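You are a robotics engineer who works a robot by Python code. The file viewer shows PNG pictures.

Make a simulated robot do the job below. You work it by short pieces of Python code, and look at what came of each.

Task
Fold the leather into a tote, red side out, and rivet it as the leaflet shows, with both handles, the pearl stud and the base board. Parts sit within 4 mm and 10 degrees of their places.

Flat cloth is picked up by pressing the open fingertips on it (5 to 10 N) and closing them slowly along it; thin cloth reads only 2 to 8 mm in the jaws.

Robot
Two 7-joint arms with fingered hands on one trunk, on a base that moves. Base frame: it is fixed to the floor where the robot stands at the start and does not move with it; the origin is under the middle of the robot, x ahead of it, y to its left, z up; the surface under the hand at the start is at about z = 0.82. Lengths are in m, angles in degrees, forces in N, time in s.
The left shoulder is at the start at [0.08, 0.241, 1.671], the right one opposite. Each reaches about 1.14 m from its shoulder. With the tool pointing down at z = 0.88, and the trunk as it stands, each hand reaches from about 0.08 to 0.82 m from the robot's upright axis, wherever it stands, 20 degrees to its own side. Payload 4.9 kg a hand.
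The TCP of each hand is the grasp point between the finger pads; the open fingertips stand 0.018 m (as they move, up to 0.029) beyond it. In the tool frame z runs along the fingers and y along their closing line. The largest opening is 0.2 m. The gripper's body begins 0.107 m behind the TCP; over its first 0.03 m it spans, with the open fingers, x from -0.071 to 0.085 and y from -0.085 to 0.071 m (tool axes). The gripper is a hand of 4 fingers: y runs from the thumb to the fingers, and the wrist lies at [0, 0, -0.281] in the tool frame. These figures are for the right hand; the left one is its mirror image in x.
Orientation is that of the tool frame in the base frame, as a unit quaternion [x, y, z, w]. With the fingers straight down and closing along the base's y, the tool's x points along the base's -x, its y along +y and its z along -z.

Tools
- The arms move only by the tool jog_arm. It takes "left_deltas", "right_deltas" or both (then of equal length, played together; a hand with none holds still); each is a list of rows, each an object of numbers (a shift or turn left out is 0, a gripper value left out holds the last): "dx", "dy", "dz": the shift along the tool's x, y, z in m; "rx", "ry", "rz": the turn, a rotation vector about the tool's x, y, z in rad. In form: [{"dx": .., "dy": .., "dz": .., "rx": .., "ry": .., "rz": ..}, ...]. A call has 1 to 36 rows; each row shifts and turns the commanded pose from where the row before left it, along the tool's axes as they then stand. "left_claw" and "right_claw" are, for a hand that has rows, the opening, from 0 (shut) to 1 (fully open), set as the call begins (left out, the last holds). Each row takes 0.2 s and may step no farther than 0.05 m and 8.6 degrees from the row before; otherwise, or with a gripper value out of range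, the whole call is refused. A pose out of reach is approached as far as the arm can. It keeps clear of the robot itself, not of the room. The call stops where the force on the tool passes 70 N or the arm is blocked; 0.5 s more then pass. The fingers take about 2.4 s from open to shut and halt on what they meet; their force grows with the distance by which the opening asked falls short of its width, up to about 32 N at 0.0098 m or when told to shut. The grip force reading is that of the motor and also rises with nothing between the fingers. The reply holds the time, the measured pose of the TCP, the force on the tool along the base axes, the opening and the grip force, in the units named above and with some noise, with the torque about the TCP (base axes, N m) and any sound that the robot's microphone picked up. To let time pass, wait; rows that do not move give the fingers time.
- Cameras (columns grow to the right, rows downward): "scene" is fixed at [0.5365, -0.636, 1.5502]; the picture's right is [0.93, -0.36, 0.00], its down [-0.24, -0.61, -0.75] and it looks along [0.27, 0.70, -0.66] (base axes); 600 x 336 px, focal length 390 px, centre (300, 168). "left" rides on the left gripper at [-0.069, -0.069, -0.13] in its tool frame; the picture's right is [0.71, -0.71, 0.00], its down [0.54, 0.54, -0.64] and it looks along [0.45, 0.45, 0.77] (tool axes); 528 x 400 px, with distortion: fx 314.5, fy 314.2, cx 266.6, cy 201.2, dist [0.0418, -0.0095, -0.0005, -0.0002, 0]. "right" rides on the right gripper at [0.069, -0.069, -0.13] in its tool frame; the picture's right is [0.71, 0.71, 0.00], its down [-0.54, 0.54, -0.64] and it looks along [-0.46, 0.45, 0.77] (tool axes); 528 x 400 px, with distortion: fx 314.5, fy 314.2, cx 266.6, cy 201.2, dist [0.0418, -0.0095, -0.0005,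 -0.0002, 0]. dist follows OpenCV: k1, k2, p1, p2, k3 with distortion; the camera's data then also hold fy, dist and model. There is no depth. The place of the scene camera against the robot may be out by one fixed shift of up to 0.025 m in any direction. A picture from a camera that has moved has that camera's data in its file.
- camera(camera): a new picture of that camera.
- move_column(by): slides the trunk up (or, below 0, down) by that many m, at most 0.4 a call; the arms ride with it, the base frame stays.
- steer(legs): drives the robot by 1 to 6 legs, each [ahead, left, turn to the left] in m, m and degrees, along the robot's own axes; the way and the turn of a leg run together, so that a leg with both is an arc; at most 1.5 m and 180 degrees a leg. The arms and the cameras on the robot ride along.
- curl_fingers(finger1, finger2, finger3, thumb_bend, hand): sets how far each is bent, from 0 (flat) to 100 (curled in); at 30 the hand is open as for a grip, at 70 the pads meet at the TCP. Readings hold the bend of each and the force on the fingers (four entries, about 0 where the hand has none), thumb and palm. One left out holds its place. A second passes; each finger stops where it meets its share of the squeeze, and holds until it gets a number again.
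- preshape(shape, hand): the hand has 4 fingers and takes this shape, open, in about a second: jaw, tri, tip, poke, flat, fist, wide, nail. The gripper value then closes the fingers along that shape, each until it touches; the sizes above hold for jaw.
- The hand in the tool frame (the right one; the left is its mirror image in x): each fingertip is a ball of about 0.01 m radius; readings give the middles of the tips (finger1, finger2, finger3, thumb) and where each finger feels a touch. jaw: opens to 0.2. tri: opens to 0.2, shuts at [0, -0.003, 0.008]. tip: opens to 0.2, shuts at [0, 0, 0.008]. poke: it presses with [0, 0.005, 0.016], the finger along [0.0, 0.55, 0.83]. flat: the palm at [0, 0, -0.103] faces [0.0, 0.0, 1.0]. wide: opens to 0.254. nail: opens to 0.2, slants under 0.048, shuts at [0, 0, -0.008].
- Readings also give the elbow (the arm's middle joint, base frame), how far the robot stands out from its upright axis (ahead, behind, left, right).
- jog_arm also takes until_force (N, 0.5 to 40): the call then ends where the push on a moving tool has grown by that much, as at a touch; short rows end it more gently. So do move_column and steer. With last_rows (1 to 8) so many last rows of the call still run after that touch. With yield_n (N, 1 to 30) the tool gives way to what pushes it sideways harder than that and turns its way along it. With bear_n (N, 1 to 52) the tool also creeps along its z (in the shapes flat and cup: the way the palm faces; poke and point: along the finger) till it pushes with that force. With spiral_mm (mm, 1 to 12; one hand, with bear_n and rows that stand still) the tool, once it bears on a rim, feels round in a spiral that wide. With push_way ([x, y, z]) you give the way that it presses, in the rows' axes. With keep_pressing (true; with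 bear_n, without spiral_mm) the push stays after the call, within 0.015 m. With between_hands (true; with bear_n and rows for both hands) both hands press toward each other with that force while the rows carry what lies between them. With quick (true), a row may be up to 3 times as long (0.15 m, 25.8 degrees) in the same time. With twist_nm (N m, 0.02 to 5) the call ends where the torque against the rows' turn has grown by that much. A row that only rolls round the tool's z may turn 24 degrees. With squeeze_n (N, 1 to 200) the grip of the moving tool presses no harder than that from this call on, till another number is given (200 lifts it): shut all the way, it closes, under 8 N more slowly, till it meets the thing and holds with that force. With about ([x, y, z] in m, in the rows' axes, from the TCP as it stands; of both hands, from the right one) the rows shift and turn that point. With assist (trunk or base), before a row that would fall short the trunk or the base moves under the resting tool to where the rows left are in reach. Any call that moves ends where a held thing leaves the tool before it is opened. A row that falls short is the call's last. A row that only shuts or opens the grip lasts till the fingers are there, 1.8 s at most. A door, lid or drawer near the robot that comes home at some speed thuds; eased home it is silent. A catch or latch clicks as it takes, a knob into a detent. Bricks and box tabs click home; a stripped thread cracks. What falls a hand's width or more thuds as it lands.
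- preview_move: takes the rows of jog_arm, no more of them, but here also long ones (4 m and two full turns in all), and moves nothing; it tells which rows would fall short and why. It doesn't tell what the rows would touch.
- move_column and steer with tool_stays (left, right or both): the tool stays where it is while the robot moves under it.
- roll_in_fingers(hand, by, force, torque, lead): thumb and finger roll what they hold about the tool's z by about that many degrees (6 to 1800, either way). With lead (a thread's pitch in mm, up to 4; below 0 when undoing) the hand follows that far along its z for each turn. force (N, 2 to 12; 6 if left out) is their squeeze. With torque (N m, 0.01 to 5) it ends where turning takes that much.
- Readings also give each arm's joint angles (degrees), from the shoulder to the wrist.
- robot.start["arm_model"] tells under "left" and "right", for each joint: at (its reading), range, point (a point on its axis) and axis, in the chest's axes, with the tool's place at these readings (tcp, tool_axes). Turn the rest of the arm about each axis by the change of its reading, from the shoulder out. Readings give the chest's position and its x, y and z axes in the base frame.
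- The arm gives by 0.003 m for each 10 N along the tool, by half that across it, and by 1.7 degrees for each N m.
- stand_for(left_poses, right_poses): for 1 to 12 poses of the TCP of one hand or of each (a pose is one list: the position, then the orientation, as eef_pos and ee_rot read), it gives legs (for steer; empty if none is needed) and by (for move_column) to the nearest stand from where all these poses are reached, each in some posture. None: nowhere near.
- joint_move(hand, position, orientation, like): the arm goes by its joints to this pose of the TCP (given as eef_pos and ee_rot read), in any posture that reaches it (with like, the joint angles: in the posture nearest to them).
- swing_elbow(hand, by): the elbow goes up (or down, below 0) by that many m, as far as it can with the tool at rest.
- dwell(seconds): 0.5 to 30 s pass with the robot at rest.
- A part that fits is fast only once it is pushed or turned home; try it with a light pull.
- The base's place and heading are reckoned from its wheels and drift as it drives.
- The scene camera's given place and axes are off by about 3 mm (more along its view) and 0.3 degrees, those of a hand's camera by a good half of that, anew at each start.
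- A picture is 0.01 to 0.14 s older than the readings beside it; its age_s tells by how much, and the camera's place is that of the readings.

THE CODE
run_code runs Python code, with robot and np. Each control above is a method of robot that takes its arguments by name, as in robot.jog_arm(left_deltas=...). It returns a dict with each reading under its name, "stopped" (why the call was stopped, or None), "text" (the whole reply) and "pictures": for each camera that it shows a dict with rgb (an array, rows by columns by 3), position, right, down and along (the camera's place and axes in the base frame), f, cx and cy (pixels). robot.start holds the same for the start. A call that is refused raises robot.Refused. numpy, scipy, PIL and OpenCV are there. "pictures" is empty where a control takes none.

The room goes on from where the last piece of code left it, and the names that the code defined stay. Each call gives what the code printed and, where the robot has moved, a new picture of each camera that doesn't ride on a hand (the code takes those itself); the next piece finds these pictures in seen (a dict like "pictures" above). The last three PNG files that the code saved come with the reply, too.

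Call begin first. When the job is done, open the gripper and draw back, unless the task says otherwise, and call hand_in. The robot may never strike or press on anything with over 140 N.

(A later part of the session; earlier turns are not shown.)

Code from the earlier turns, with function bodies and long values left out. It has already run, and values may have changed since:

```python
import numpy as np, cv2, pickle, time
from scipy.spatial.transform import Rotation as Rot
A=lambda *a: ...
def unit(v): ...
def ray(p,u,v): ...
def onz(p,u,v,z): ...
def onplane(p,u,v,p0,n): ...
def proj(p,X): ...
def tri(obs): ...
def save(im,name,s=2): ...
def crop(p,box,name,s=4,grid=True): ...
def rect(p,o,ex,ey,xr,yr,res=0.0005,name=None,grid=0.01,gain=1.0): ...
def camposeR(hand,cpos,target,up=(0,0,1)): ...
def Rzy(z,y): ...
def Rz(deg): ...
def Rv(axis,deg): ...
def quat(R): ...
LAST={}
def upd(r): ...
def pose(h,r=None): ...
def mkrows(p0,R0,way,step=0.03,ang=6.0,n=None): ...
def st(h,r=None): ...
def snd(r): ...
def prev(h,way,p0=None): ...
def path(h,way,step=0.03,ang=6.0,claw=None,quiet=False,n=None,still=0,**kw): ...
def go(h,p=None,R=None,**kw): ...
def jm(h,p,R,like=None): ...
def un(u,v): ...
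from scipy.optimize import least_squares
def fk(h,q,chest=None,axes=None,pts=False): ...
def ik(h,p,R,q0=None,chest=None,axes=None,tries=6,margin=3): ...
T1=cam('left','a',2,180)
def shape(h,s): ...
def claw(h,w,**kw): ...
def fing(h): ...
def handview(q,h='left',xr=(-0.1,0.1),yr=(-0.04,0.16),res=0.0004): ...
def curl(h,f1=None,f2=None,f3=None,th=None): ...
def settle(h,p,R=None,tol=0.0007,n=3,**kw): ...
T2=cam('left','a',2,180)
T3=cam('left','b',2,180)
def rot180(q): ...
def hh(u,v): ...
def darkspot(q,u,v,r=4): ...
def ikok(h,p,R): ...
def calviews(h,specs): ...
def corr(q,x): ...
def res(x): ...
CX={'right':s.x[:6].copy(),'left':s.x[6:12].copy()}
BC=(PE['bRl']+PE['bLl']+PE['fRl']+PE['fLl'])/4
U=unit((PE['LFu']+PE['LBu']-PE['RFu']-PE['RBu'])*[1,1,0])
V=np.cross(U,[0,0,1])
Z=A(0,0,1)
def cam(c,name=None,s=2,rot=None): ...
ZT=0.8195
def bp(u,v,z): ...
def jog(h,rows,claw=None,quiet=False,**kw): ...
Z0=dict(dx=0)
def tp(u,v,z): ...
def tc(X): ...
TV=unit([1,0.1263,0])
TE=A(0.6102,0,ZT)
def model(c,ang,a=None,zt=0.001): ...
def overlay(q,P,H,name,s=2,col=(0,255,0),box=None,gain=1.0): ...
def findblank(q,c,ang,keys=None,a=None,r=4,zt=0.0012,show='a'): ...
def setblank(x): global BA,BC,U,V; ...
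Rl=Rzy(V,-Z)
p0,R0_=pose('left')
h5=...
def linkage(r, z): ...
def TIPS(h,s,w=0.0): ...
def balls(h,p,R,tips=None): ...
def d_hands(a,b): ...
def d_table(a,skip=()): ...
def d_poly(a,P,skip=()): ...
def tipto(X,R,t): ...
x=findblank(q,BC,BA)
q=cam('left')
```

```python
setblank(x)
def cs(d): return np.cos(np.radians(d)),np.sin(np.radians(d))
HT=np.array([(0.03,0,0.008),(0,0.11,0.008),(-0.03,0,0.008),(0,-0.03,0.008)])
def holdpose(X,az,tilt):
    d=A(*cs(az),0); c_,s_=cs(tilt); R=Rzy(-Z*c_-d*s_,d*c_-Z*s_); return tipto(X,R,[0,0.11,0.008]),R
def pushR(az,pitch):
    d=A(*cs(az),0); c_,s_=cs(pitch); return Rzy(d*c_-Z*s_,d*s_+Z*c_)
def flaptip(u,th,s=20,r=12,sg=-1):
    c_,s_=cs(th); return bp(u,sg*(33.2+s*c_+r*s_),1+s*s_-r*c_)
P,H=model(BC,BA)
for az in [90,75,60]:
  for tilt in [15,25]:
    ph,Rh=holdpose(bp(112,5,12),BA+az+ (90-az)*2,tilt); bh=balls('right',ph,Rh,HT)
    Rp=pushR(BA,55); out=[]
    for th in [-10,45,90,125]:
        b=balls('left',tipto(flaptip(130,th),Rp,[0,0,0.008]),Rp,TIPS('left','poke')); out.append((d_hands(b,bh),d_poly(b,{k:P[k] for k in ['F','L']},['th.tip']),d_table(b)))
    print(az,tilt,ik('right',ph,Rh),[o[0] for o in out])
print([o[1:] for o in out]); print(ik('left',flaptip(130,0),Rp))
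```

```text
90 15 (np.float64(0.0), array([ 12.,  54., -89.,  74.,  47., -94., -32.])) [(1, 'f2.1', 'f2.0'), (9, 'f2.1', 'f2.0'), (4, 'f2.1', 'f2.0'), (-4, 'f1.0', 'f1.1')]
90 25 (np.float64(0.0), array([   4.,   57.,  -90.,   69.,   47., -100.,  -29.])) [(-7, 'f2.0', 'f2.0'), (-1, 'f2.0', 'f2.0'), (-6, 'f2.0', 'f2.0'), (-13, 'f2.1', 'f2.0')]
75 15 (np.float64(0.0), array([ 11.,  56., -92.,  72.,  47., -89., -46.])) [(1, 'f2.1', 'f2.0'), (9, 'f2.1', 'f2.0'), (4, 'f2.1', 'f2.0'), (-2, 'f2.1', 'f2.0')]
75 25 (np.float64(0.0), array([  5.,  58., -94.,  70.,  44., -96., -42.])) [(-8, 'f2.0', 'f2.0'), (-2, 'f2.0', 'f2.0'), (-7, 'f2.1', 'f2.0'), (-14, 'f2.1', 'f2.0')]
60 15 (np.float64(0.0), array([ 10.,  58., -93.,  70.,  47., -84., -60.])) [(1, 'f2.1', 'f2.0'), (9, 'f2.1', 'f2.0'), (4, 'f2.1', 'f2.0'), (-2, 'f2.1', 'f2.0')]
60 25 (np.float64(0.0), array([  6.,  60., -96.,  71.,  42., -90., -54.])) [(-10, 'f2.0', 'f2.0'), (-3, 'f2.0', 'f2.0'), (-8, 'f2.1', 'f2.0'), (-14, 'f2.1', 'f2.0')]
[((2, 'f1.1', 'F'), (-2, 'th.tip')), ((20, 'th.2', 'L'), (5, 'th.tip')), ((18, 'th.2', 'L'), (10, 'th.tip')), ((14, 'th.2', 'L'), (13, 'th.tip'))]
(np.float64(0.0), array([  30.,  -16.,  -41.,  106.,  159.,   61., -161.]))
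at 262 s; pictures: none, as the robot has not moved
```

```python
ph,Rh=holdpose(bp(102,22,12),BA+115,13); bh=balls('right',ph,Rh,HT); print(ik('right',ph,Rh),d_table(bh,['f2']))
for pitch in [40,50]:
  for yaw in [-15,0,15]:
    for roll in [-30,0,30]:
        Rp=pushR(BA+yaw,pitch)@Rz(roll); out=[]
        for th in [-10,45,90,125]:
            b=balls('left',tipto(flaptip(135,th,s=23 if th<0 else 20),Rp,[0,0,0.008]),Rp,TIPS('left','poke')); Pm=model(BC,BA,dict(LF=max(th,0)))[0]
            out.append((d_hands(b,bh)[0],d_poly(b,{k:Pm[k] for k in ['F','L']},['th'])[0],d_table(b,['th'])[0],d_poly(b,{k:Pm[k] for k in ['LF']},['th.tip'])[0]))
        print(pitch,yaw,roll,np.min(out,0),np.round(Rp@[0,0.55,0.83],2),ik('left',flaptip(130,0),Rp,tries=2))
```

```text
(np.float64(0.0), array([ 10.,  58., -92.,  67.,  49., -83., -59.])) (25, 'f1.tip')
40 -15 -30 [38 22 21  3] [ 0.97  0.14 -0.17] (np.float64(0.0), array([ 40., -26., -35., 106.,   3., -36.,   6.]))
40 -15 0 [32  0 13  4] [ 0.98 -0.13 -0.11] (np.float64(0.0), array([ -6., -19.,  -8., 106., -10., -37.,  10.]))
40 -15 30 [33  4 21  3] [ 0.9  -0.4  -0.17] (np.float64(0.0), array([-15., -19.,  -2., 106., -12., -38., -15.]))
40 0 -30 [38 21 27  3] [ 0.9   0.39 -0.17] (np.float64(0.0), array([  68.,   35., -134.,  104.,  154.,   70.,  -61.]))
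40 0 0 [33 -5 30  4] [ 0.98  0.12 -0.11] (np.float64(0.0), array([  25.,  -22.,  -35.,  104.,  148.,   38., -153.]))
40 0 30 [24 -6 27  3] [ 0.97 -0.15 -0.17] (np.float64(0.0), array([-12., -16., -11., 104., -35., -46.,  14.]))
40 15 -30 [28 21 21  3] [ 0.77  0.61 -0.17] (np.float64(0.0), array([ 32., -20., -48.,  99., 128.,  49., -97.]))
40 15 0 [36 -5 13 -2] [ 0.92  0.37 -0.11] (np.float64(0.0), array([  34.,  -20.,  -48.,   99.,  128.,   48., -128.]))
40 15 30 [18 -9 21  3] [ 0.98  0.1  -0.17] (np.float64(0.0), array([-12., -12., -18.,  99., -47., -60.,  34.]))
50 -15 -30 [38 22 27  1] [ 0.93  0.15 -0.33] (np.float64(17.4), array([ -62.,  -19.,   28.,  106.,  161.,   54., -112.]))
50 -15 0 [20  3 11  2] [ 0.95 -0.13 -0.28] (np.float64(0.0), array([ -4., -15., -10., 107.,  -7., -53.,   7.]))
50 -15 30 [21  2 22  0] [ 0.85 -0.39 -0.33] (np.float64(0.0), array([-10., -15.,  -5., 107.,  -7., -53., -21.]))
50 0 -30 [34 21 24  1] [ 0.86  0.39 -0.33] (np.float64(0.0), array([  36.,  -20.,  -44.,  106.,  156.,   52., -134.]))
50 0 0 [24 -1 27  2] [ 0.95  0.12 -0.28] (np.float64(0.0), array([  31.,  -19.,  -41.,  106.,  156.,   53., -161.]))
50 0 30 [ 14 -12  24   1] [ 0.93 -0.16 -0.33] (np.float64(0.0), array([-12., -13.,  -9., 106., -23., -58.,   4.]))
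50 15 -30 [20 20 22  0] [ 0.73  0.59 -0.33] (np.float64(0.0), array([  43.,  -19.,  -55.,  102.,  140.,   58., -111.]))
50 15 0 [29 -1 11  1] [ 0.88  0.36 -0.28] (np.float64(0.0), array([  45.,  -21.,  -56.,  102.,  140.,   57., -142.]))
50 15 30 [  6 -12  27   1] [ 0.94  0.08 -0.33] (np.float64(0.0), array([-11.,  -9., -16., 102., -34., -68.,  24.]))
at 262 s; pictures: none, as the robot has not moved
```

```python
shape('left','poke')
go('left',[0.45,0.20,1.0],None)
r=upd(robot.move_column(by=0.08,tool_stays='both')); print(LAST['chest position'])
Rp=pushR(BA-12,45)@Rz(-30)
TT=A(0,0,0.008)
jm('left',[0.47,0.2,0.98],Rp,like=[20,-20,-25,106,0,-45,15])
curl('right',62,30,62,62); fing('right')
go('right',ph+[0,0,0.06],Rh,ang=8)
```

```text
left t 266.7 p [0.4516 0.2025 0.9996] z [ 0.991  0.131 -0.005] y [-0.005 -0.001 -1.   ] F [0.0, 0.9, 0.8] w 0.0 gf 0.0 stop: None
[0.0037, 0.0017, 1.5662]
left t 272.9 p [0.4703 0.1989 0.98  ] z [ 0.705 -0.058 -0.707] y [0.651 0.447 0.613] F [-0.6, 0.4, 0.6] w 0.0 gf 0.0 stop: None
   J [3.9, -35.5, -5.7, 131.2, 0.7, -50.9, 24.4]
right fingers w 0.1172 gf 0.1 bend [35.0, 30.0, 35.0, 33.0] tips [[0.0959, 0.0003, 0.0116], [0.0005, 0.1101, 0.0085], [-0.097, -0.0002, 0.0111], [0.0004, -0.0911, 0.0129]] ff [0.0, 0.1, 0.0, 0.1, 0.1, 0.1]
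right t 275.8 p [0.7161 0.0059 0.9235] z [ 0.124 -0.188 -0.974] y [-0.516  0.827 -0.225] F [-1.0, -0.1, 0.0] w 0.0792 gf 0.0 stop: None
at 276 s; pictures: scene
```

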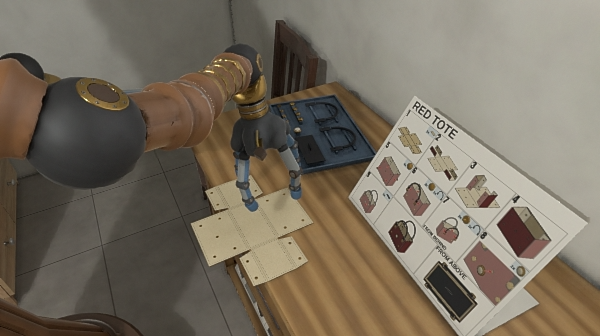

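```python
fing('right')
def press(h,d,f=3,maxd=0.025,step=0.002):
    p0,R0=pose(h); return go(h,p0+unit(d)*maxd,R0,step=step,until_force=f)
def nudge(h,d,**kw):
    p0,R0=pose(h); v=R0.T@A(d); return jog(h,[dict(dx=float(v[0]),dy=float(v[1]),dz=float(v[2])),Z0,Z0],**kw)
settle('right',ph+[0,0,0.012],Rh,tol=0.0015)
press('right',-Z,3); nudge('right',-Z*0.001); fing('right')
path('left',[(tipto(bp(135,-110,10),Rp,TT),Rp),(tipto(bp(135,-95,-20),Rp,TT),Rp)],step=0.02)
settle('left',tipto(bp(135,-62,-19),Rp,TT),Rp,tol=0.001,step=0.01)
q=cam('left'); overlay(q,*model(BC,BA),'a'); q=cam('right'); overlay(q,*model(BC,BA),'b'); st('right')
```

```text
right fingers w 0.0792 gf 0.0 bend [44.0, 30.0, 44.0, 56.0] tips [[0.0718, 0.0, 0.0142], [0.0005, 0.1101, 0.0085], [-0.0737, -0.0003, 0.0129], [0.0004, -0.0601, 0.0153]] ff [0.0, 0.1, 0.1, 0.0, 0.0, 0.0]
right t 276.9 p [0.7164 0.0073 0.8768] z [ 0.121 -0.19  -0.974] y [-0.522  0.823 -0.226] F [0.9, 0.7, 0.8] w 0.0528 gf 0.1 stop: None
right t 279.4 p [0.7191 0.008  0.8647] z [ 0.118 -0.185 -0.976] y [-0.526  0.822 -0.22 ] F [0.0, 0.9, 0.8] w 0.0311 gf 0.3 stop: stopped in row 10 (right hand): the force on the tool changed by as much as was asked; the commanded pose now lies on the row's line, as far along as the tool got
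right t 280.5 p [0.7195 0.0085 0.8642] z [ 0.115 -0.182 -0.977] y [-0.525  0.824 -0.215] F [-0.4, -0.8, 3.7] w 0.0271 gf 1.5 stop: None
right fingers w 0.0271 gf 1.5 bend [62.0, 30.0, 61.0, 62.0] tips [[0.0301, 0.0007, 0.0081], [0.0002, 0.1086, 0.0084], [-0.0321, 0.0001, 0.008], [0.0001, -0.0292, 0.0084]] ff [0.1, 2.9, 0.0, 0.1, 0.1, 0.0]
left t 283.2 p [0.5341 0.1144 0.8068] z [ 0.705 -0.058 -0.707] y [0.651 0.447 0.613] F [0.0, 0.5, 0.3] w 0.0 gf 0.1 stop: None
left t 285.3 p [0.566  0.1197 0.8058] z [ 0.705 -0.058 -0.707] y [0.651 0.447 0.613] F [-0.5, 0.8, 0.6] w 0.0 gf 0.1 stop: None
right t 285.3 p [0.7206 0.0087 0.8626] z [ 0.115 -0.182 -0.977] y [-0.525  0.824 -0.215] F [0.4, -0.1, 2.9] w 0.0271 gf 1.8 stop: None
at 285 s; pictures: scene, a.png, b.png
```

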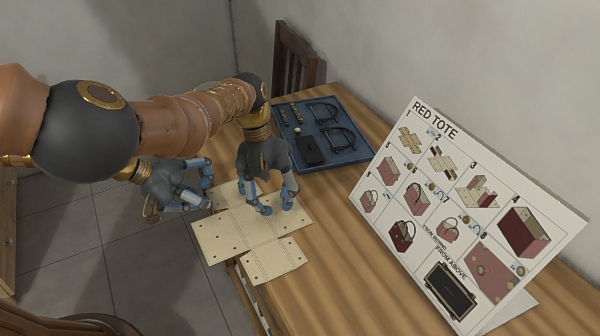

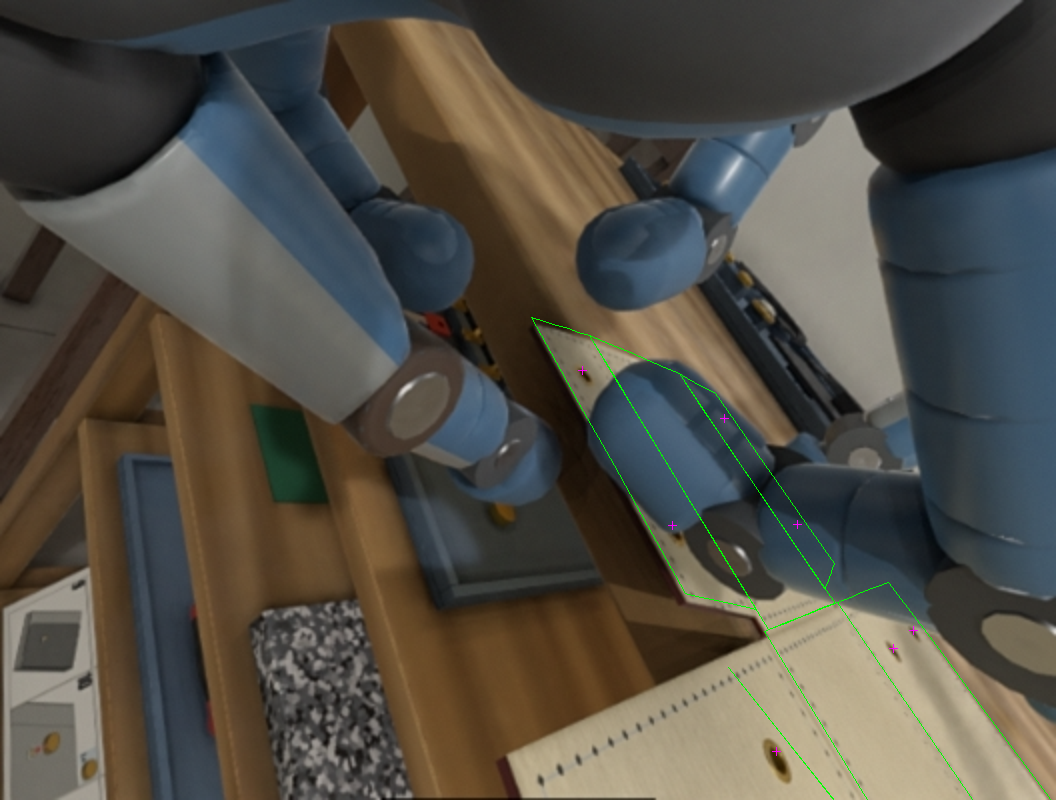

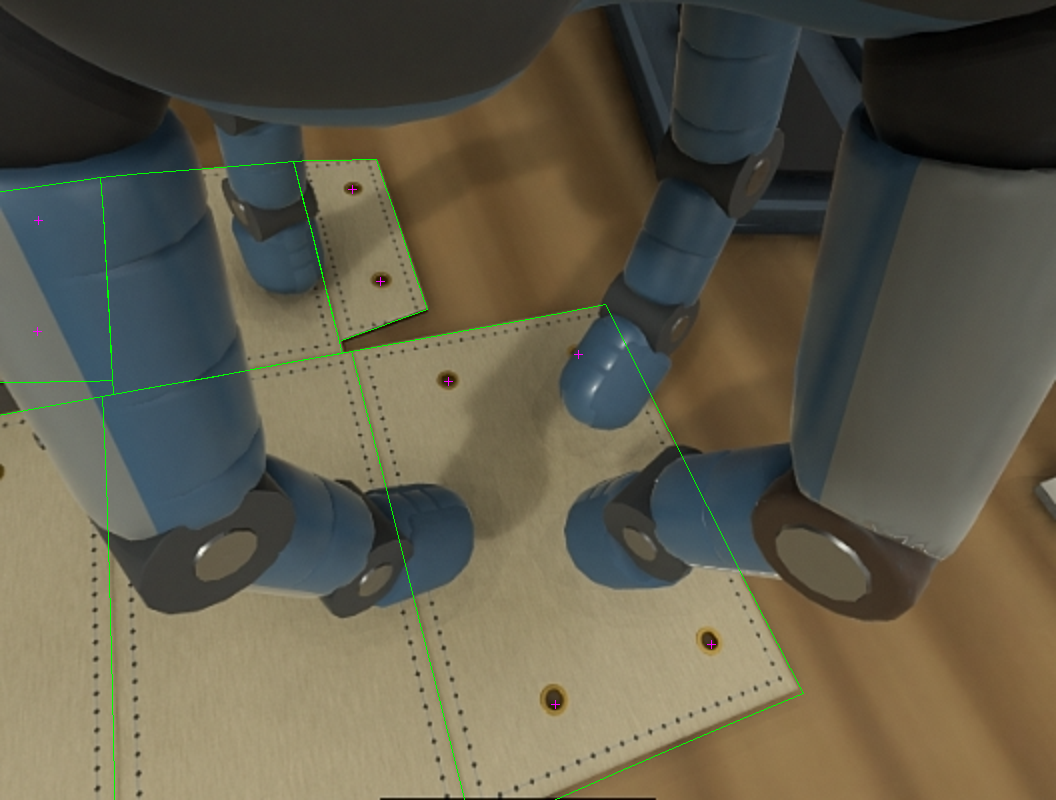

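```python
def sweep(h,R,pts,tip=TT,lim=8):
    for X in pts:
        r=go(h,tipto(X,R,tip),R,step=0.004,until_force=lim,quiet=True,still=2)
        p0,R0=pose(h); t=p0+R0@tip-BC
        print(np.round(1000*A(t@U,t@V,t@Z),1),'F',LAST[h+'_ft_force'],'ff',LAST[h+'_finger forces'][:5],'| other',LAST[('left' if h=='right' else 'right')+'_ft_force'])
        if r['stopped']: break
nudge('right',-Z*0.0007)
sweep('left',Rp,[flaptip(135,th,s=s_) for th,s_ in [(-8,25),(5,23),(20,21),(40,20),(60,20)]])
q=cam('left'); overlay(q,*model(BC,BA,dict(LF=60)),'a'); crop(cam('scene'),(170,150,290,250),'b',s=6)
```

```text
right t 286.0 p [0.7206 0.0086 0.8621] z [ 0.114 -0.18  -0.977] y [-0.524  0.824 -0.213] F [0.5, -0.1, 5.2] w 0.0271 gf 2.2 stop: None
[135.8 -55.6 -12. ] F [-0.1, -0.3, 1.0] ff [0.1, 0.0, 0.0, 0.1, 0.0] | other [-0.5, 0.1, 4.7]
[135.7 -57.   -8.1] F [0.3, 0.5, -0.4] ff [0.0, 0.0, 0.0, 0.0, 0.2] | other [0.5, -1.7, 4.4]
[132.2 -56.1  -6.7] F [-1.0, 0.3, -0.5] ff [0.0, 0.0, 0.0, 0.0, 0.4] | other [0.5, -0.9, 4.5]
[134.  -56.4   3.7] F [-0.5, -1.0, -0.7] ff [0.1, 0.1, 0.0, 0.0, 1.3] | other [0.5, -1.7, 4.6]
[137.3 -54.8  13.6] F [-0.5, -1.2, -1.6] ff [0.0, 0.0, 0.0, 0.0, 1.3] | other [0.4, -0.4, 4.8]
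at 292 s; pictures: scene, a.png, b.png
```

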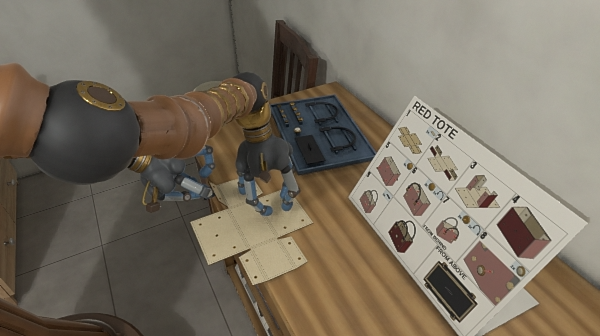

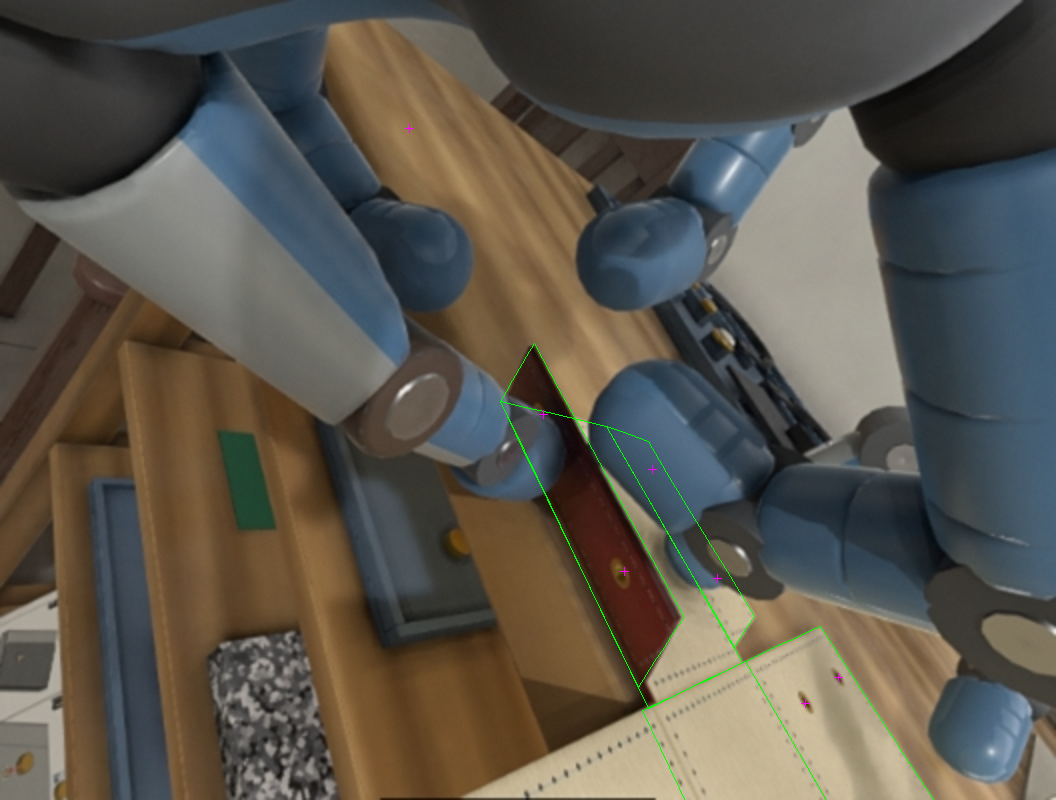

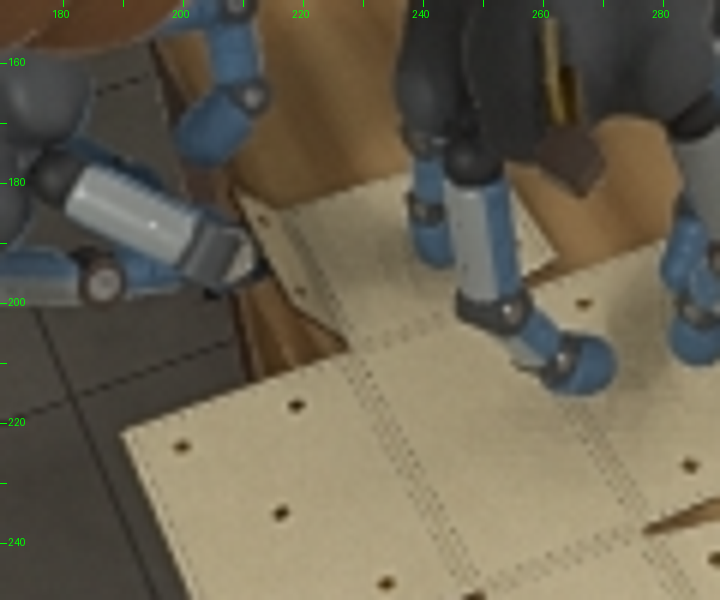

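```python
sweep('left',Rp,[flaptip(135,th) for th in [80,95]])
q1=cam('left')
sweep('left',Rp,[bp(135,-65,25)])
upd(robot.dwell(seconds=2))
q2=cam('left')
def ov_angles(q,key,angs,base=None):
    P={}
    for a in angs: P[a]=model(BC,BA,{**(base or {}),key:a})[0][key]
    return P
save(np.hstack([overlay(q,ov_angles(q,'LF',[60,90,120]),{},None,s=2.5,box=(200,120,460,400),gain=1.4) for q in (q1,q2)]),'a',1); crop(cam('scene'),(170,150,290,250),'b',s=6)
```

```text
[134.7 -46.4  18.2] F [-0.1, 0.2, -0.8] ff [0.0, 0.0, 0.0, 0.0, 1.1] | other [-0.6, -0.5, 3.8]
[135.2 -44.6  24.3] F [-0.2, -0.7, -0.3] ff [0.0, 0.0, 0.0, 0.1, 0.8] | other [-0.9, 0.4, 4.3]
[134.9 -65.6  23. ] F [-0.2, -0.3, -0.7] ff [0.1, 0.1, 0.1, 0.0, 0.0] | other [-0.4, -0.6, 3.7]
at 298 s; pictures: scene, a.png, b.png
```

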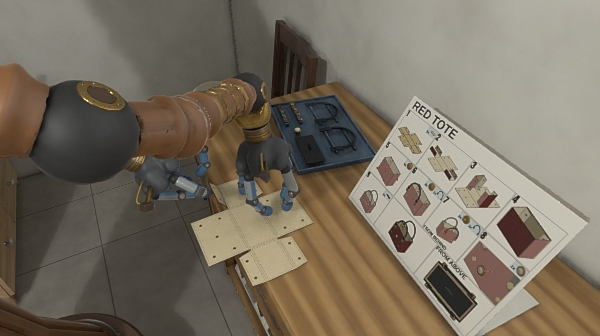

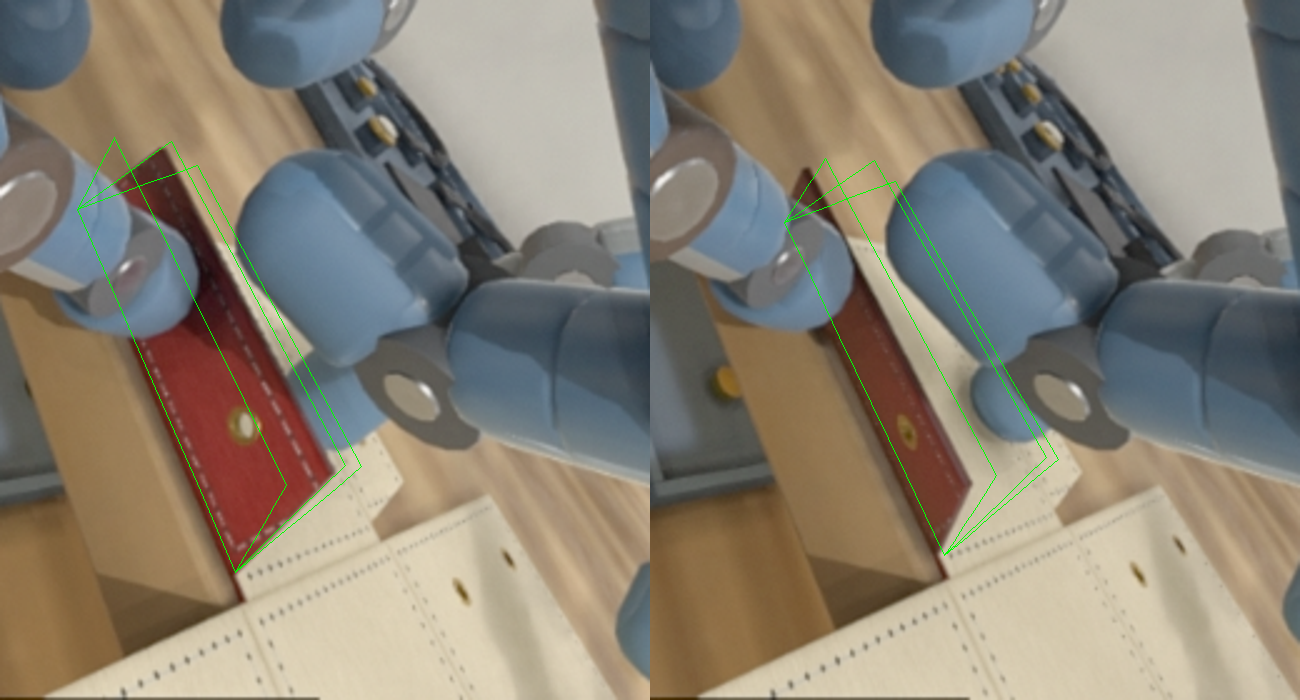

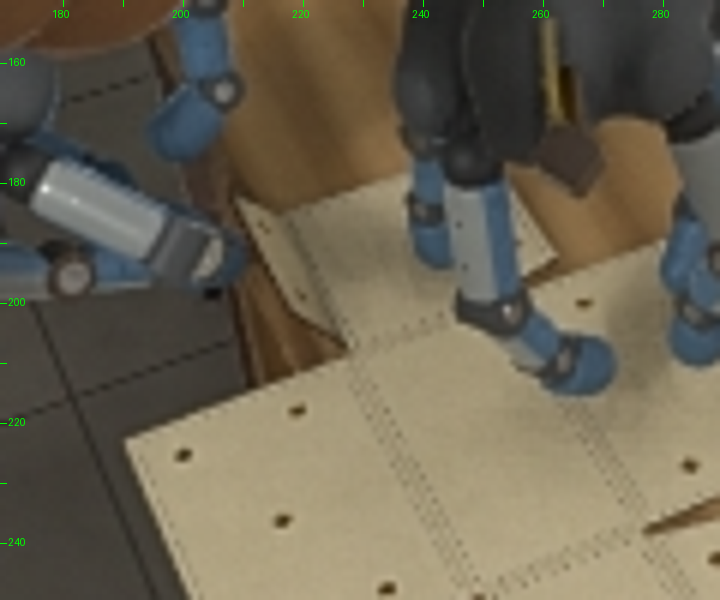

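```python
def masks(q):
    g=q['rgb'].astype(float)+1; r,gg,b=g[...,0],g[...,1],g[...,2]
    red=(r>1.9*gg)&(r>1.9*b)&(b>0.55*gg)
    hand=(b>r*0.98)
    return red,hand
def redfit(q,key,base=None,rng=(20,170),c=None,ang=None):
    red,hand=masks(q); W=np.where(red,1.0,np.where(hand,0,-1.0)); best=[]
    for a in np.arange(rng[0],rng[1],1.0):
        pl=model(BC if c is None else c,BA if ang is None else ang,{**(base or {}),key:a})[0][key]; m=np.zeros(W.shape,np.uint8)
        cv2.fillConvexPoly(m,np.round(proj(q,np.array(pl))*16).astype(np.int32),1,shift=4); best.append((W[m>0].sum(),a))
    return max(best)
print(redfit(q1,'LF'),redfit(q2,'LF'))
sweep('left',Rp,[flaptip(135,th,s=21) for th in [70,95,115,130]])
q1=cam('left')
sweep('left',Rp,[bp(135,-45,27),bp(135,-68,25)])
upd(robot.dwell(seconds=2))
q2=cam('left'); print(redfit(q1,'LF'),redfit(q2,'LF'))
save(np.hstack([overlay(q,ov_angles(q,'LF',[60,90,120]),{},None,s=2.5,box=(200,120,460,400),gain=1.4) for q in (q1,q2)]),'a',1)
```

```text
(np.float64(4036.0), np.float64(79.0)) (np.float64(1238.0), np.float64(48.0))
[135.  -51.7  15.6] F [-0.6, -0.4, 0.1] ff [0.0, 0.1, 0.0, 0.0, 0.3] | other [0.3, 0.2, 3.9]
[135.5 -42.7  23.3] F [-0.7, -0.6, -0.8] ff [0.0, 0.0, 0.0, 0.0, 1.0] | other [-0.2, 0.5, 4.5]
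[134.8 -35.5  27.6] F [-1.4, 0.2, 1.1] ff [0.0, 0.1, 0.0, 0.0, 0.9] | other [0.3, -0.1, 4.1]
[133.8 -28.7  23.7] F [-1.4, -0.4, 1.3] ff [0.1, 0.0, 0.0, 0.1, 1.4] | other [0.2, -0.7, 4.4]
[134.7 -43.3  27.2] F [0.2, 0.5, 0.3] ff [0.0, 0.0, 0.0, 0.0, 0.0] | other [0.0, -0.6, 4.7]
[134.6 -68.6  23.7] F [0.0, -0.4, 1.0] ff [0.0, 0.0, 0.0, 0.0, 0.0] | other [0.4, -0.6, 4.5]
(np.float64(3729.0), np.float64(145.0)) (np.float64(3794.0), np.float64(83.0))
at 309 s; pictures: scene, a.png
```

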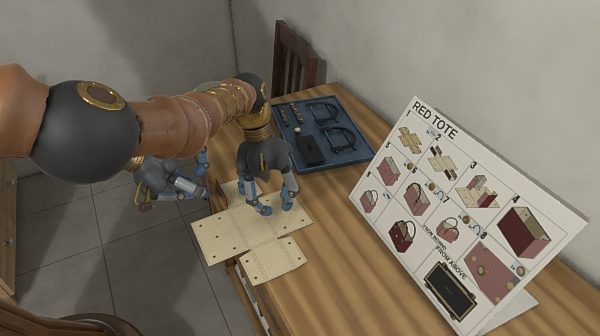

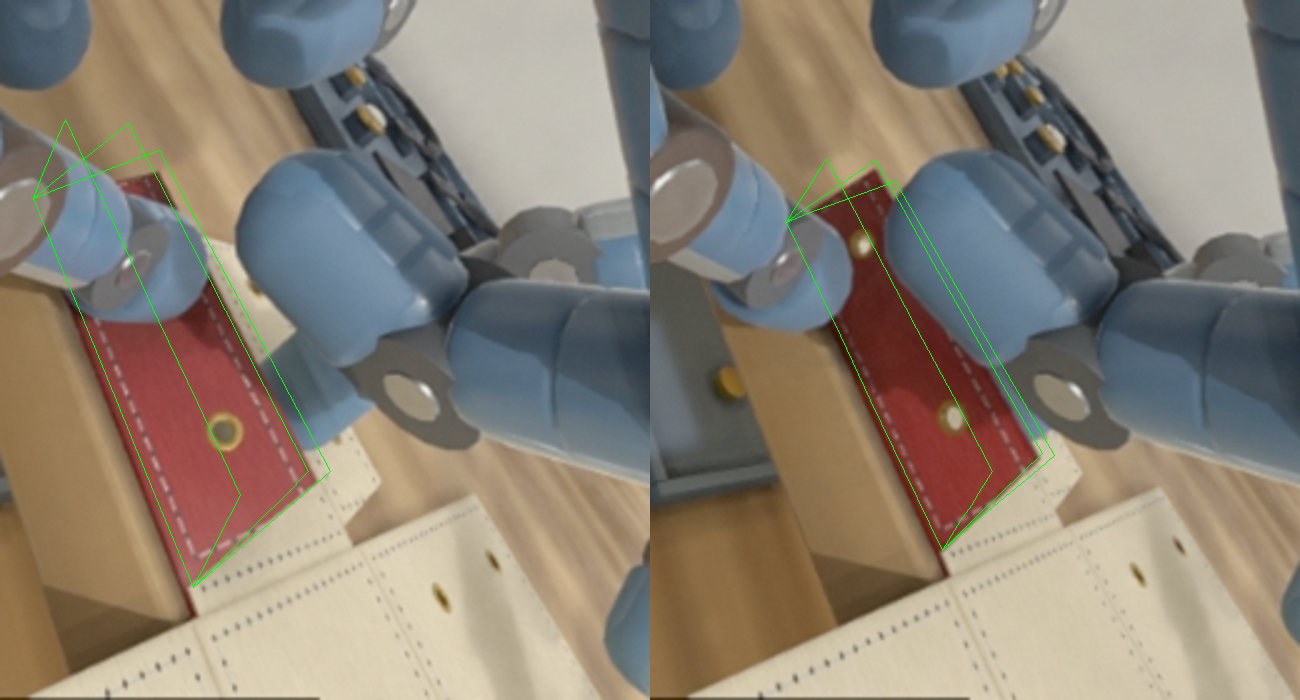

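```python
upd(robot.dwell(seconds=20)); q1=cam('left')
sweep('left',Rp,[bp(135,-48,24),flaptip(135,115,s=21)])
q2=cam('left')
upd(robot.dwell(seconds=30)); fing('left')
sweep('left',Rp,[bp(135,-45,27),bp(135,-68,25)])
q3=cam('left')
save(np.hstack([overlay(q,ov_angles(q,'LF',[90,120]),{a:model(BC,BA,dict(LF=a))[1]['LFl'] for a in [80,90,100,110,120]},None,s=3,box=(230,160,390,360),gain=1.4) for q in (q1,q2,q3)]),'a',1)
```

```text
[136.8 -48.6  24.2] F [-0.7, -0.3, -0.7] ff [0.0, 0.0, 0.0, 0.1, 0.0] | other [0.4, -0.8, 4.3]
[133.9 -36.6  25.5] F [-1.1, 0.7, 0.6] ff [0.1, 0.1, 0.1, 0.0, 0.6] | other [-0.5, -0.6, 3.5]
left poke w 0.0 gf 0.0 bend [75.0, 75.0, 75.0, 82.0] tips [[-0.0338, 0.0004, -0.0385], [0.0005, 0.035, -0.0392], [0.0342, -0.0007, -0.0383], [0.0001, 0.0001, 0.0078]] ff [0.0, 0.0, 0.1, 0.1, 0.5, 0.0]
[136.4 -44.4  25.2] F [-0.3, 0.0, 1.2] ff [0.1, 0.1, 0.0, 0.1, 0.0] | other [-0.1, -0.8, 4.9]
[132.7 -68.5  26. ] F [0.4, 0.8, -0.6] ff [0.1, 0.0, 0.0, 0.0, 0.0] | other [0.2, -0.5, 3.8]
at 366 s; pictures: scene, a.png
```

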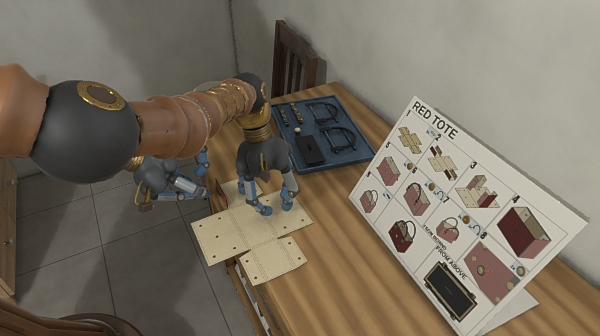

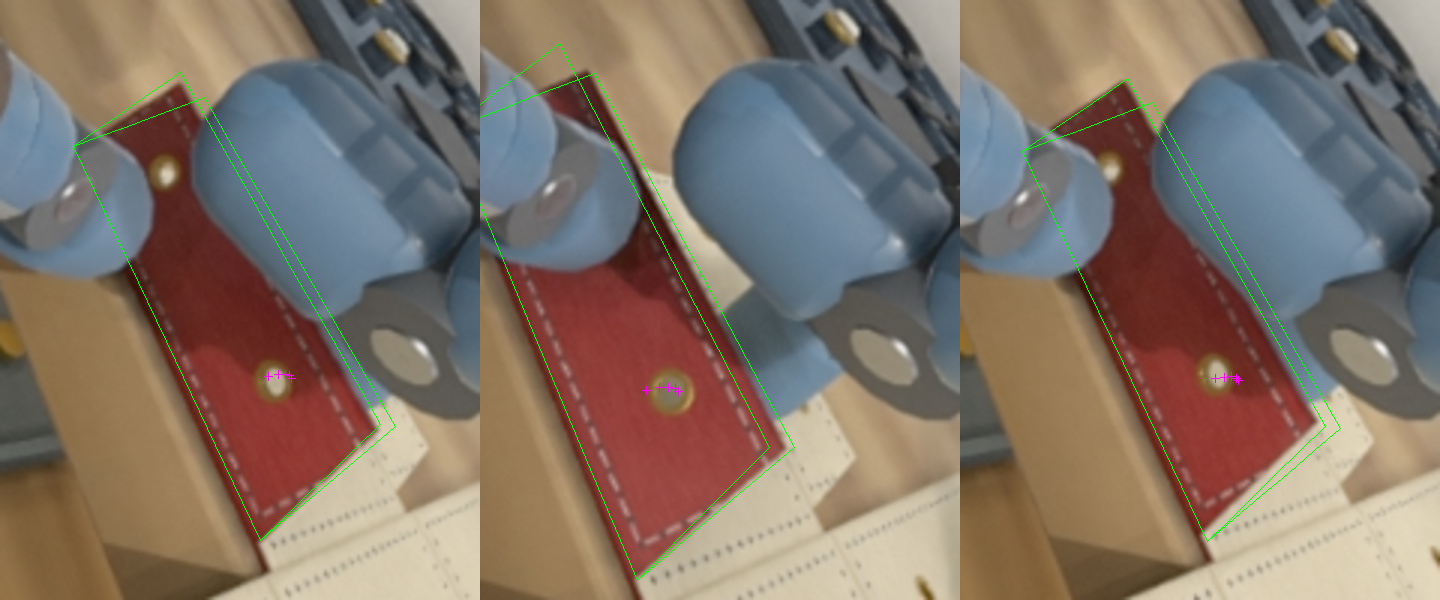

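```python
go('left',tipto(bp(190,-150,90),Rp,TT),Rp,quiet=True)
go('right',pose('right')[0]+[0,0,0.05],None,step=0.015,quiet=True); shape('right','jaw')
pv,Rv_=camposeR('right',bp(-130,0,280),bp(30,0,0),up=(0,0,-1))
go('right',pv,Rv_,ang=8); upd(robot.dwell(seconds=1))
FA=dict(LF=90)
keys=[k for k in model(BC,BA)[1] if not k.startswith('LF')]
q=cam('right'); x=findblank(q,BC,BA,keys=keys,a=FA); 
def pnp(q,x,keys,a):
    H=model(x[:2],x[2],a,0.0012)[1]; ob=[]
    for k in keys:
        uv=proj(q,H[k])
        if 95<uv[0]<432 and 12<uv[1]<388: ob.append((H[k],darkspot(q,*darkspot(q,*uv,r=7),r=5)))
    def f(y):
        qq=dict(q); qq['position']=q['position']+y; return np.concatenate([proj(qq,X)-d for X,d in ob])
    s=least_squares(f,np.zeros(3),loss='soft_l1',f_scale=0.3,x_scale=0.001); return s.x,np.median(abs(s.fun))
R0_=pose('right')[1]; cmd=np.zeros(3); p00=pose('right')[0]; c00=q['position']
for d in [(0,0,0),(5,0,0),(0,0,0),(5,0,0),(-5,0,0),(-5,0,0),(1,0,0),(1,0,0),(1,0,0),(0,5,0),(0,-1,0),(0,-1,0),(0,-1,0),(0,0,-5),(0,0,1),(0,0,1),(0,0,1)]:
    v=R0_.T@A(d)/1000; cmd+=d
    jog('right',[dict(dx=v[0],dy=v[1],dz=v[2]),Z0,Z0],quiet=True); q=cam('right'); e,m=pnp(q,x,keys,FA)
    print(cmd,'read',np.round((pose('right')[0]-p00)*1000,1),'camread',np.round((q['position']-c00)*1000,1),'seen',np.round((q['position']+e-c00)*1000,1),round(m,2),np.round(np.degrees(Rot.from_matrix(pose('right')[1]@R0_.T).as_rotvec()),2))
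```

```text
right t 371.3 p [ 0.6611 -0.0641  0.956 ] z [ 0.02  -0.178 -0.984] y [-0.786  0.605 -0.126] F [0.3, -0.3, 0.2] w 0.199 gf 0.1 stop: None
blank [ 0.6516 -0.0069  7.0222] 13 res 2.0 0.22 table coords [-12.   40.2   0. ]
[0. 0. 0.] read [0. 0. 0.] camread [-0.  0.  0.] seen [-0.  -0.3  1. ] 0.19 [0. 0. 0.]
[5. 0. 0.] read [ 3.  -0.1 -3.3] camread [ 4.5 -0.4  0.2] seen [4.5 0.2 0.9] 0.14 [-0.21  0.15 -0.12]
[5. 0. 0.] read [ 3.1  0.  -3.2] camread [ 4.6 -0.4  0.2] seen [4.5 0.2 1. ] 0.15 [-0.11 -0.06 -0.1 ]
[10.  0.  0.] read [ 7.7 -0.9 -1.5] camread [ 9.6 -1.   0.6] seen [8.6 0.3 1.9] 0.13 [-0.11 -0.06 -0.1 ]
[5. 0. 0.] read [ 1.   0.4 -1.5] camread [ 3.5 -0.4  0.4] seen [2.9 0.3 0.9] 0.16 [-0.11 -0.06 -0.1 ]
[0. 0. 0.] read [-3.   0.3 -0.8] camread [-2.2  0.8  0.5] seen [-2.5  0.6  1.4] 0.21 [-0.11 -0.06 -0.1 ]
[1. 0. 0.] read [-2.1  0.   0.1] camread [-1.2  0.6  1.8] seen [-1.1  0.7  2.6] 0.15 [-0.2   0.16 -0.02]
[2. 0. 0.] read [-2.1 -0.1  0.3] camread [-0.1 -0.4  2.8] seen [-0.1 -0.3  1.8] 0.19 [0. 0. 0.]
[3. 0. 0.] read [ 0.6 -1.  -0.6] camread [0.5 0.  1.2] seen [ 0.8 -0.6  1.9] 0.14 [0. 0. 0.]
[3. 5. 0.] read [-0.4  5.  -0.9] camread [-0.1  3.7  0.4] seen [-0.4  4.1  2.3] 0.12 [-0.21  0.15 -0.12]
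[3. 4. 0.] read [-1.   2.6 -0.5] camread [0.1 4.1 0.2] seen [-0.7  3.2  1.4] 0.22 [-0.05  0.09 -0.11]
[3. 3. 0.] read [-0.2  2.8 -1.4] camread [1.1 2.  1.7] seen [0.4 2.6 1.6] 0.13 [-0.05  0.09 -0.11]
[3. 2. 0.] read [-0.5  1.  -2.4] camread [1.  1.6 0. ] seen [0.2 1.5 0.7] 0.14 [-0.05  0.09 -0.11]
[ 3.  2. -5.] read [-0.6  1.7 -6.3] camread [ 0.6  1.1 -4.5] seen [ 0.1  1.3 -3.2] 0.17 [-0.26  0.   -0.  ]
[ 3.  2. -4.] read [ 0.5  1.5 -4.6] camread [ 0.6  0.7 -2.7] seen [-0.   1.4 -2.1] 0.15 [0. 0. 0.]
[ 3.  2. -3.] read [ 0.9  1.3 -3.6] camread [ 0.6  2.1 -1.2] seen [ 0.3  1.5 -0.9] 0.14 [0. 0. 0.]
[ 3.  2. -2.] read [ 1.   1.6 -3.5] camread [ 0.7  2.5 -1.1] seen [ 0.4  1.8 -0.8] 0.16 [0. 0. 0.]
at 385 s; pictures: scene, a.png
```

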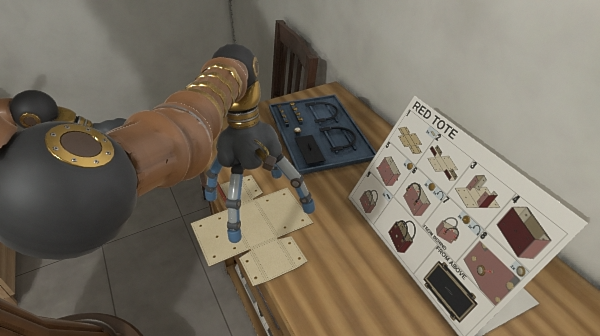

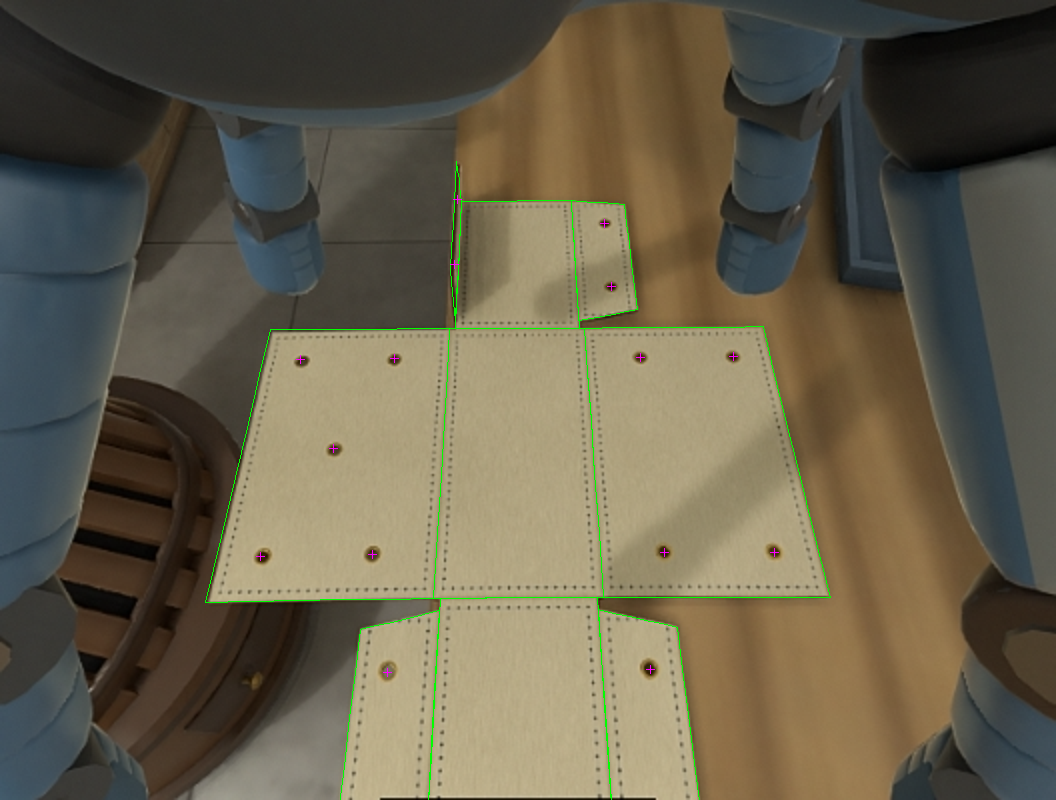

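```python
setblank(x)
def unc(q,h):  # undo mount correction not needed: tool pose from a corrected picture
    pass
RK=unit([0.8738-0.8667,0.4417-0.3459,0]); RN=np.cross(RK,Z); print(RK,RN)
T1c,T2c,T3c=[rot180(corr(q,CX['left'])) for q in (T1,T2,T3)]
SM=[tri(o)[0] for o in ([(T1c,*hh(196,516)),(T2c,*hh(280,620))],[(T1c,*hh(263,528)),(T2c,*hh(413,622))],[(T1c,*hh(330,540)),(T2c,*hh(550,627)),(T3c,*hh(66,635))],[(T1c,*hh(399,552)),(T2c,*hh(692,632)),(T3c,*hh(204,638))])]
print(np.array(SM))
Rg=Rzy(-Z,RN)
for cz in [1.45,1.40,1.35,1.3]:
    ch=A(0.005,0,cz); pv,Rv_=camposeR('right',[0.76,0.10,0.92],[0.866,0.346,0.90],up=(0,0,-1))
    print(cz,ik('left',SM[3],Rg,chest=ch),ik('right',pv,Rv_,chest=ch),ik('left',A(0.75,0.3,0.95),Rg,chest=ch))
print(pv, d_hands(balls('left',SM[3],Rg,TIPS('left','nail',0.02)),balls('right',pv,Rv_,TIPS('right','fist'))))
```

```text
[0.0739 0.9973 0.    ] [ 0.9973 -0.0739  0.    ]
[[0.8736 0.4426 0.8421]
 [0.8709 0.4109 0.8423]
 [0.8691 0.3791 0.8417]
 [0.8668 0.3473 0.8416]]
1.45 (np.float64(0.0), array([  9.,  57.,  -6.,  21.,   5., -79., -11.])) (np.float64(0.0), array([  0.,  53., -69.,  50.,  72., -39., -78.])) (np.float64(0.0), array([  25.,   36.,  -31.,   81.,   19., -112.,    4.]))
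1.4 (np.float64(0.0), array([ 10.,  53.,  -8.,  37.,   6., -90., -10.])) (np.float64(0.0), array([  4.,  55., -70.,  58.,  69., -43., -71.])) (np.float64(0.0), array([  36.,   46.,  -51.,   84.,   37., -112.,   16.]))
1.35 (np.float64(0.0), array([ 11.,  53.,  -8.,  44.,   7., -97.,  -9.])) (np.float64(0.0), array([  6.,  57., -70.,  63.,  67., -47., -66.])) (np.float64(0.0), array([  40.,   53.,  -59.,   86.,   48., -112.,   23.]))
1.3 (np.float64(0.0), array([  11.,   54.,   -9.,   50.,    7., -103.,   -9.])) (np.float64(0.0), array([  7.,  59., -69.,  68.,  65., -51., -62.])) (np.float64(0.0), array([  42.,   61.,  -63.,   88.,   57., -112.,   28.]))
[0.8238 0.248  0.899 ] (-9, 'cam', 'f2.0')
at 385 s; pictures: none, as the robot has not moved
```

```python
go('right',[0.70,-0.15,1.0],None,quiet=True)
go('left',[0.72,0.30,0.99],Rg,ang=8)
def dw(t=0.5): return upd(robot.dwell(seconds=t))
shape('left','nail'); claw('left',0.1); dw(1); fing('left')
for sq in [2,5]:
    jog('left',[Z0],claw=0,squeeze_n=sq,quiet=True); print('sq',sq,LAST['t']); fing('left'); dw(1); fing('left'); dw(2); fing('left')
    if sq==5:
        curl('left',0,None,0,None); print('curl idle'); fing('left'); dw(2); fing('left')
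    else: claw('left',0.1); dw(1)
shape('left','tip'); claw('left',0.1); dw(1)
for b in [66,69,71,75]:
    curl('left',0,b,0,b); dw(1); print(b); fing('left')
```

```text
left t 389.6 p [0.7203 0.3012 0.9887] z [ 0.003 -0.003 -1.   ] y [ 0.997 -0.078  0.003] F [0.6, -0.6, 0.8] w 0.0 gf 0.0 stop: None
left nail w 0.0198 gf 0.0 bend [0.0, 72.0, 0.0, 61.0] tips [[-0.1451, -0.0001, -0.0122], [0.0003, 0.0192, -0.0069], [0.146, -0.0003, -0.0132], [0.0002, -0.0203, -0.0078]] ff [0.0, 0.1, 0.0, 0.1, 0.1, 0.0]
sq 2 397.4
left nail w 0.0 gf 2.6 bend [0.0, 75.0, 0.0, 65.0] tips [[-0.1388, 0.0002, -0.0072], [-0.0001, 0.0078, -0.0069], [0.1411, -0.0001, -0.0091], [-0.0005, -0.008, -0.0083]] ff [0.1, 0.0, 0.0, 0.0, 0.0, 0.0]
left nail w 0.0 gf 2.0 bend [0.0, 75.0, 11.0, 65.0] tips [[-0.1413, -0.0002, -0.0086], [-0.0001, 0.0078, -0.0069], [0.1372, 0.0006, -0.0065], [-0.0005, -0.008, -0.0083]] ff [0.0, 0.0, 0.0, 0.0, 0.1, 0.0]
left nail w 0.0 gf 2.4 bend [0.0, 75.0, 11.0, 65.0] tips [[-0.1413, -0.0002, -0.0086], [-0.0001, 0.0078, -0.0069], [0.1372, 0.0006, -0.0065], [-0.0005, -0.008, -0.0083]] ff [0.0, 0.0, 0.0, 0.0, 0.0, 0.0]
sq 5 404.0
left nail w 0.0 gf 5.2 bend [0.0, 75.0, 0.0, 65.0] tips [[-0.1423, 0.0001, -0.0095], [0.0005, 0.0078, -0.009], [0.1406, 0.0004, -0.0092], [-0.0001, -0.0068, -0.0075]] ff [0.0, 0.0, 0.1, 0.0, 0.0, 0.1]
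left nail w 0.0 gf 5.0 bend [22.0, 75.0, 18.0, 66.0] tips [[-0.1214, 0.0003, 0.0044], [-0.0006, 0.0083, -0.0076], [0.1263, 0.0004, 0.0014], [-0.0001, -0.0068, -0.0075]] ff [0.1, 0.0, 0.1, 0.1, 0.1, 0.0]
left nail w 0.0 gf 5.2 bend [22.0, 75.0, 23.0, 66.0] tips [[-0.1214, 0.0003, 0.0044], [-0.0006, 0.0083, -0.0076], [0.1206, 0.0, 0.0035], [-0.0001, -0.0068, -0.0075]] ff [0.1, 0.0, 0.1, 0.1, 0.1, 0.1]
curl idle
left fingers w 0.1106 gf 0.1 bend [20.0, 75.0, 18.0, 66.0] tips [[-0.1238, 0.0, 0.0013], [-0.0006, 0.0083, -0.0076], [0.1282, 0.0005, -0.0014], [-0.0001, -0.0068, -0.0075]] ff [0.0, 0.1, 0.1, 0.0, 0.0, 0.0]
left fingers w 0.123 gf 0.0 bend [11.0, 75.0, 11.0, 66.0] tips [[-0.1382, 0.0004, -0.0089], [-0.0006, 0.0083, -0.0076], [0.137, -0.0006, -0.0096], [-0.0001, -0.0068, -0.0075]] ff [0.0, 0.1, 0.1, 0.1, 0.0, 0.1]
66
left fingers w 0.1359 gf 0.1 bend [0.0, 66.0, 0.0, 66.0] tips [[-0.1471, 0.0, -0.0157], [-0.0005, 0.0194, 0.0073], [0.1399, 0.0, -0.0073], [0.0001, -0.02, 0.0081]] ff [0.0, 0.0, 0.1, 0.1, 0.0, 0.0]
69
left fingers w 0.1351 gf 0.1 bend [0.0, 69.0, 0.0, 69.0] tips [[-0.1471, 0.0, -0.0157], [0.0004, 0.0124, 0.0087], [0.1454, 0.0006, -0.0123], [0.0, -0.012, 0.0083]] ff [0.1, 0.0, 0.0, 0.0, 0.0, 0.1]
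71
left fingers w 0.1348 gf 0.0 bend [0.0, 70.0, 0.0, 70.0] tips [[-0.1471, 0.0, -0.0157], [0.0004, 0.0095, 0.0068], [0.1463, 0.0008, -0.0143], [0.0, -0.0081, 0.0071]] ff [0.1, 0.0, 0.1, 0.0, 0.0, 0.0]
75
left fingers w 0.1343 gf 0.1 bend [0.0, 70.0, 0.0, 72.0] tips [[-0.1471, 0.0, -0.0157], [0.0004, 0.0095, 0.0068], [0.1463, 0.0008, -0.0143], [0.0004, -0.0059, 0.0059]] ff [0.0, 0.1, 0.0, 0.0, 0.0, 0.0]
at 424 s; pictures: scene
```

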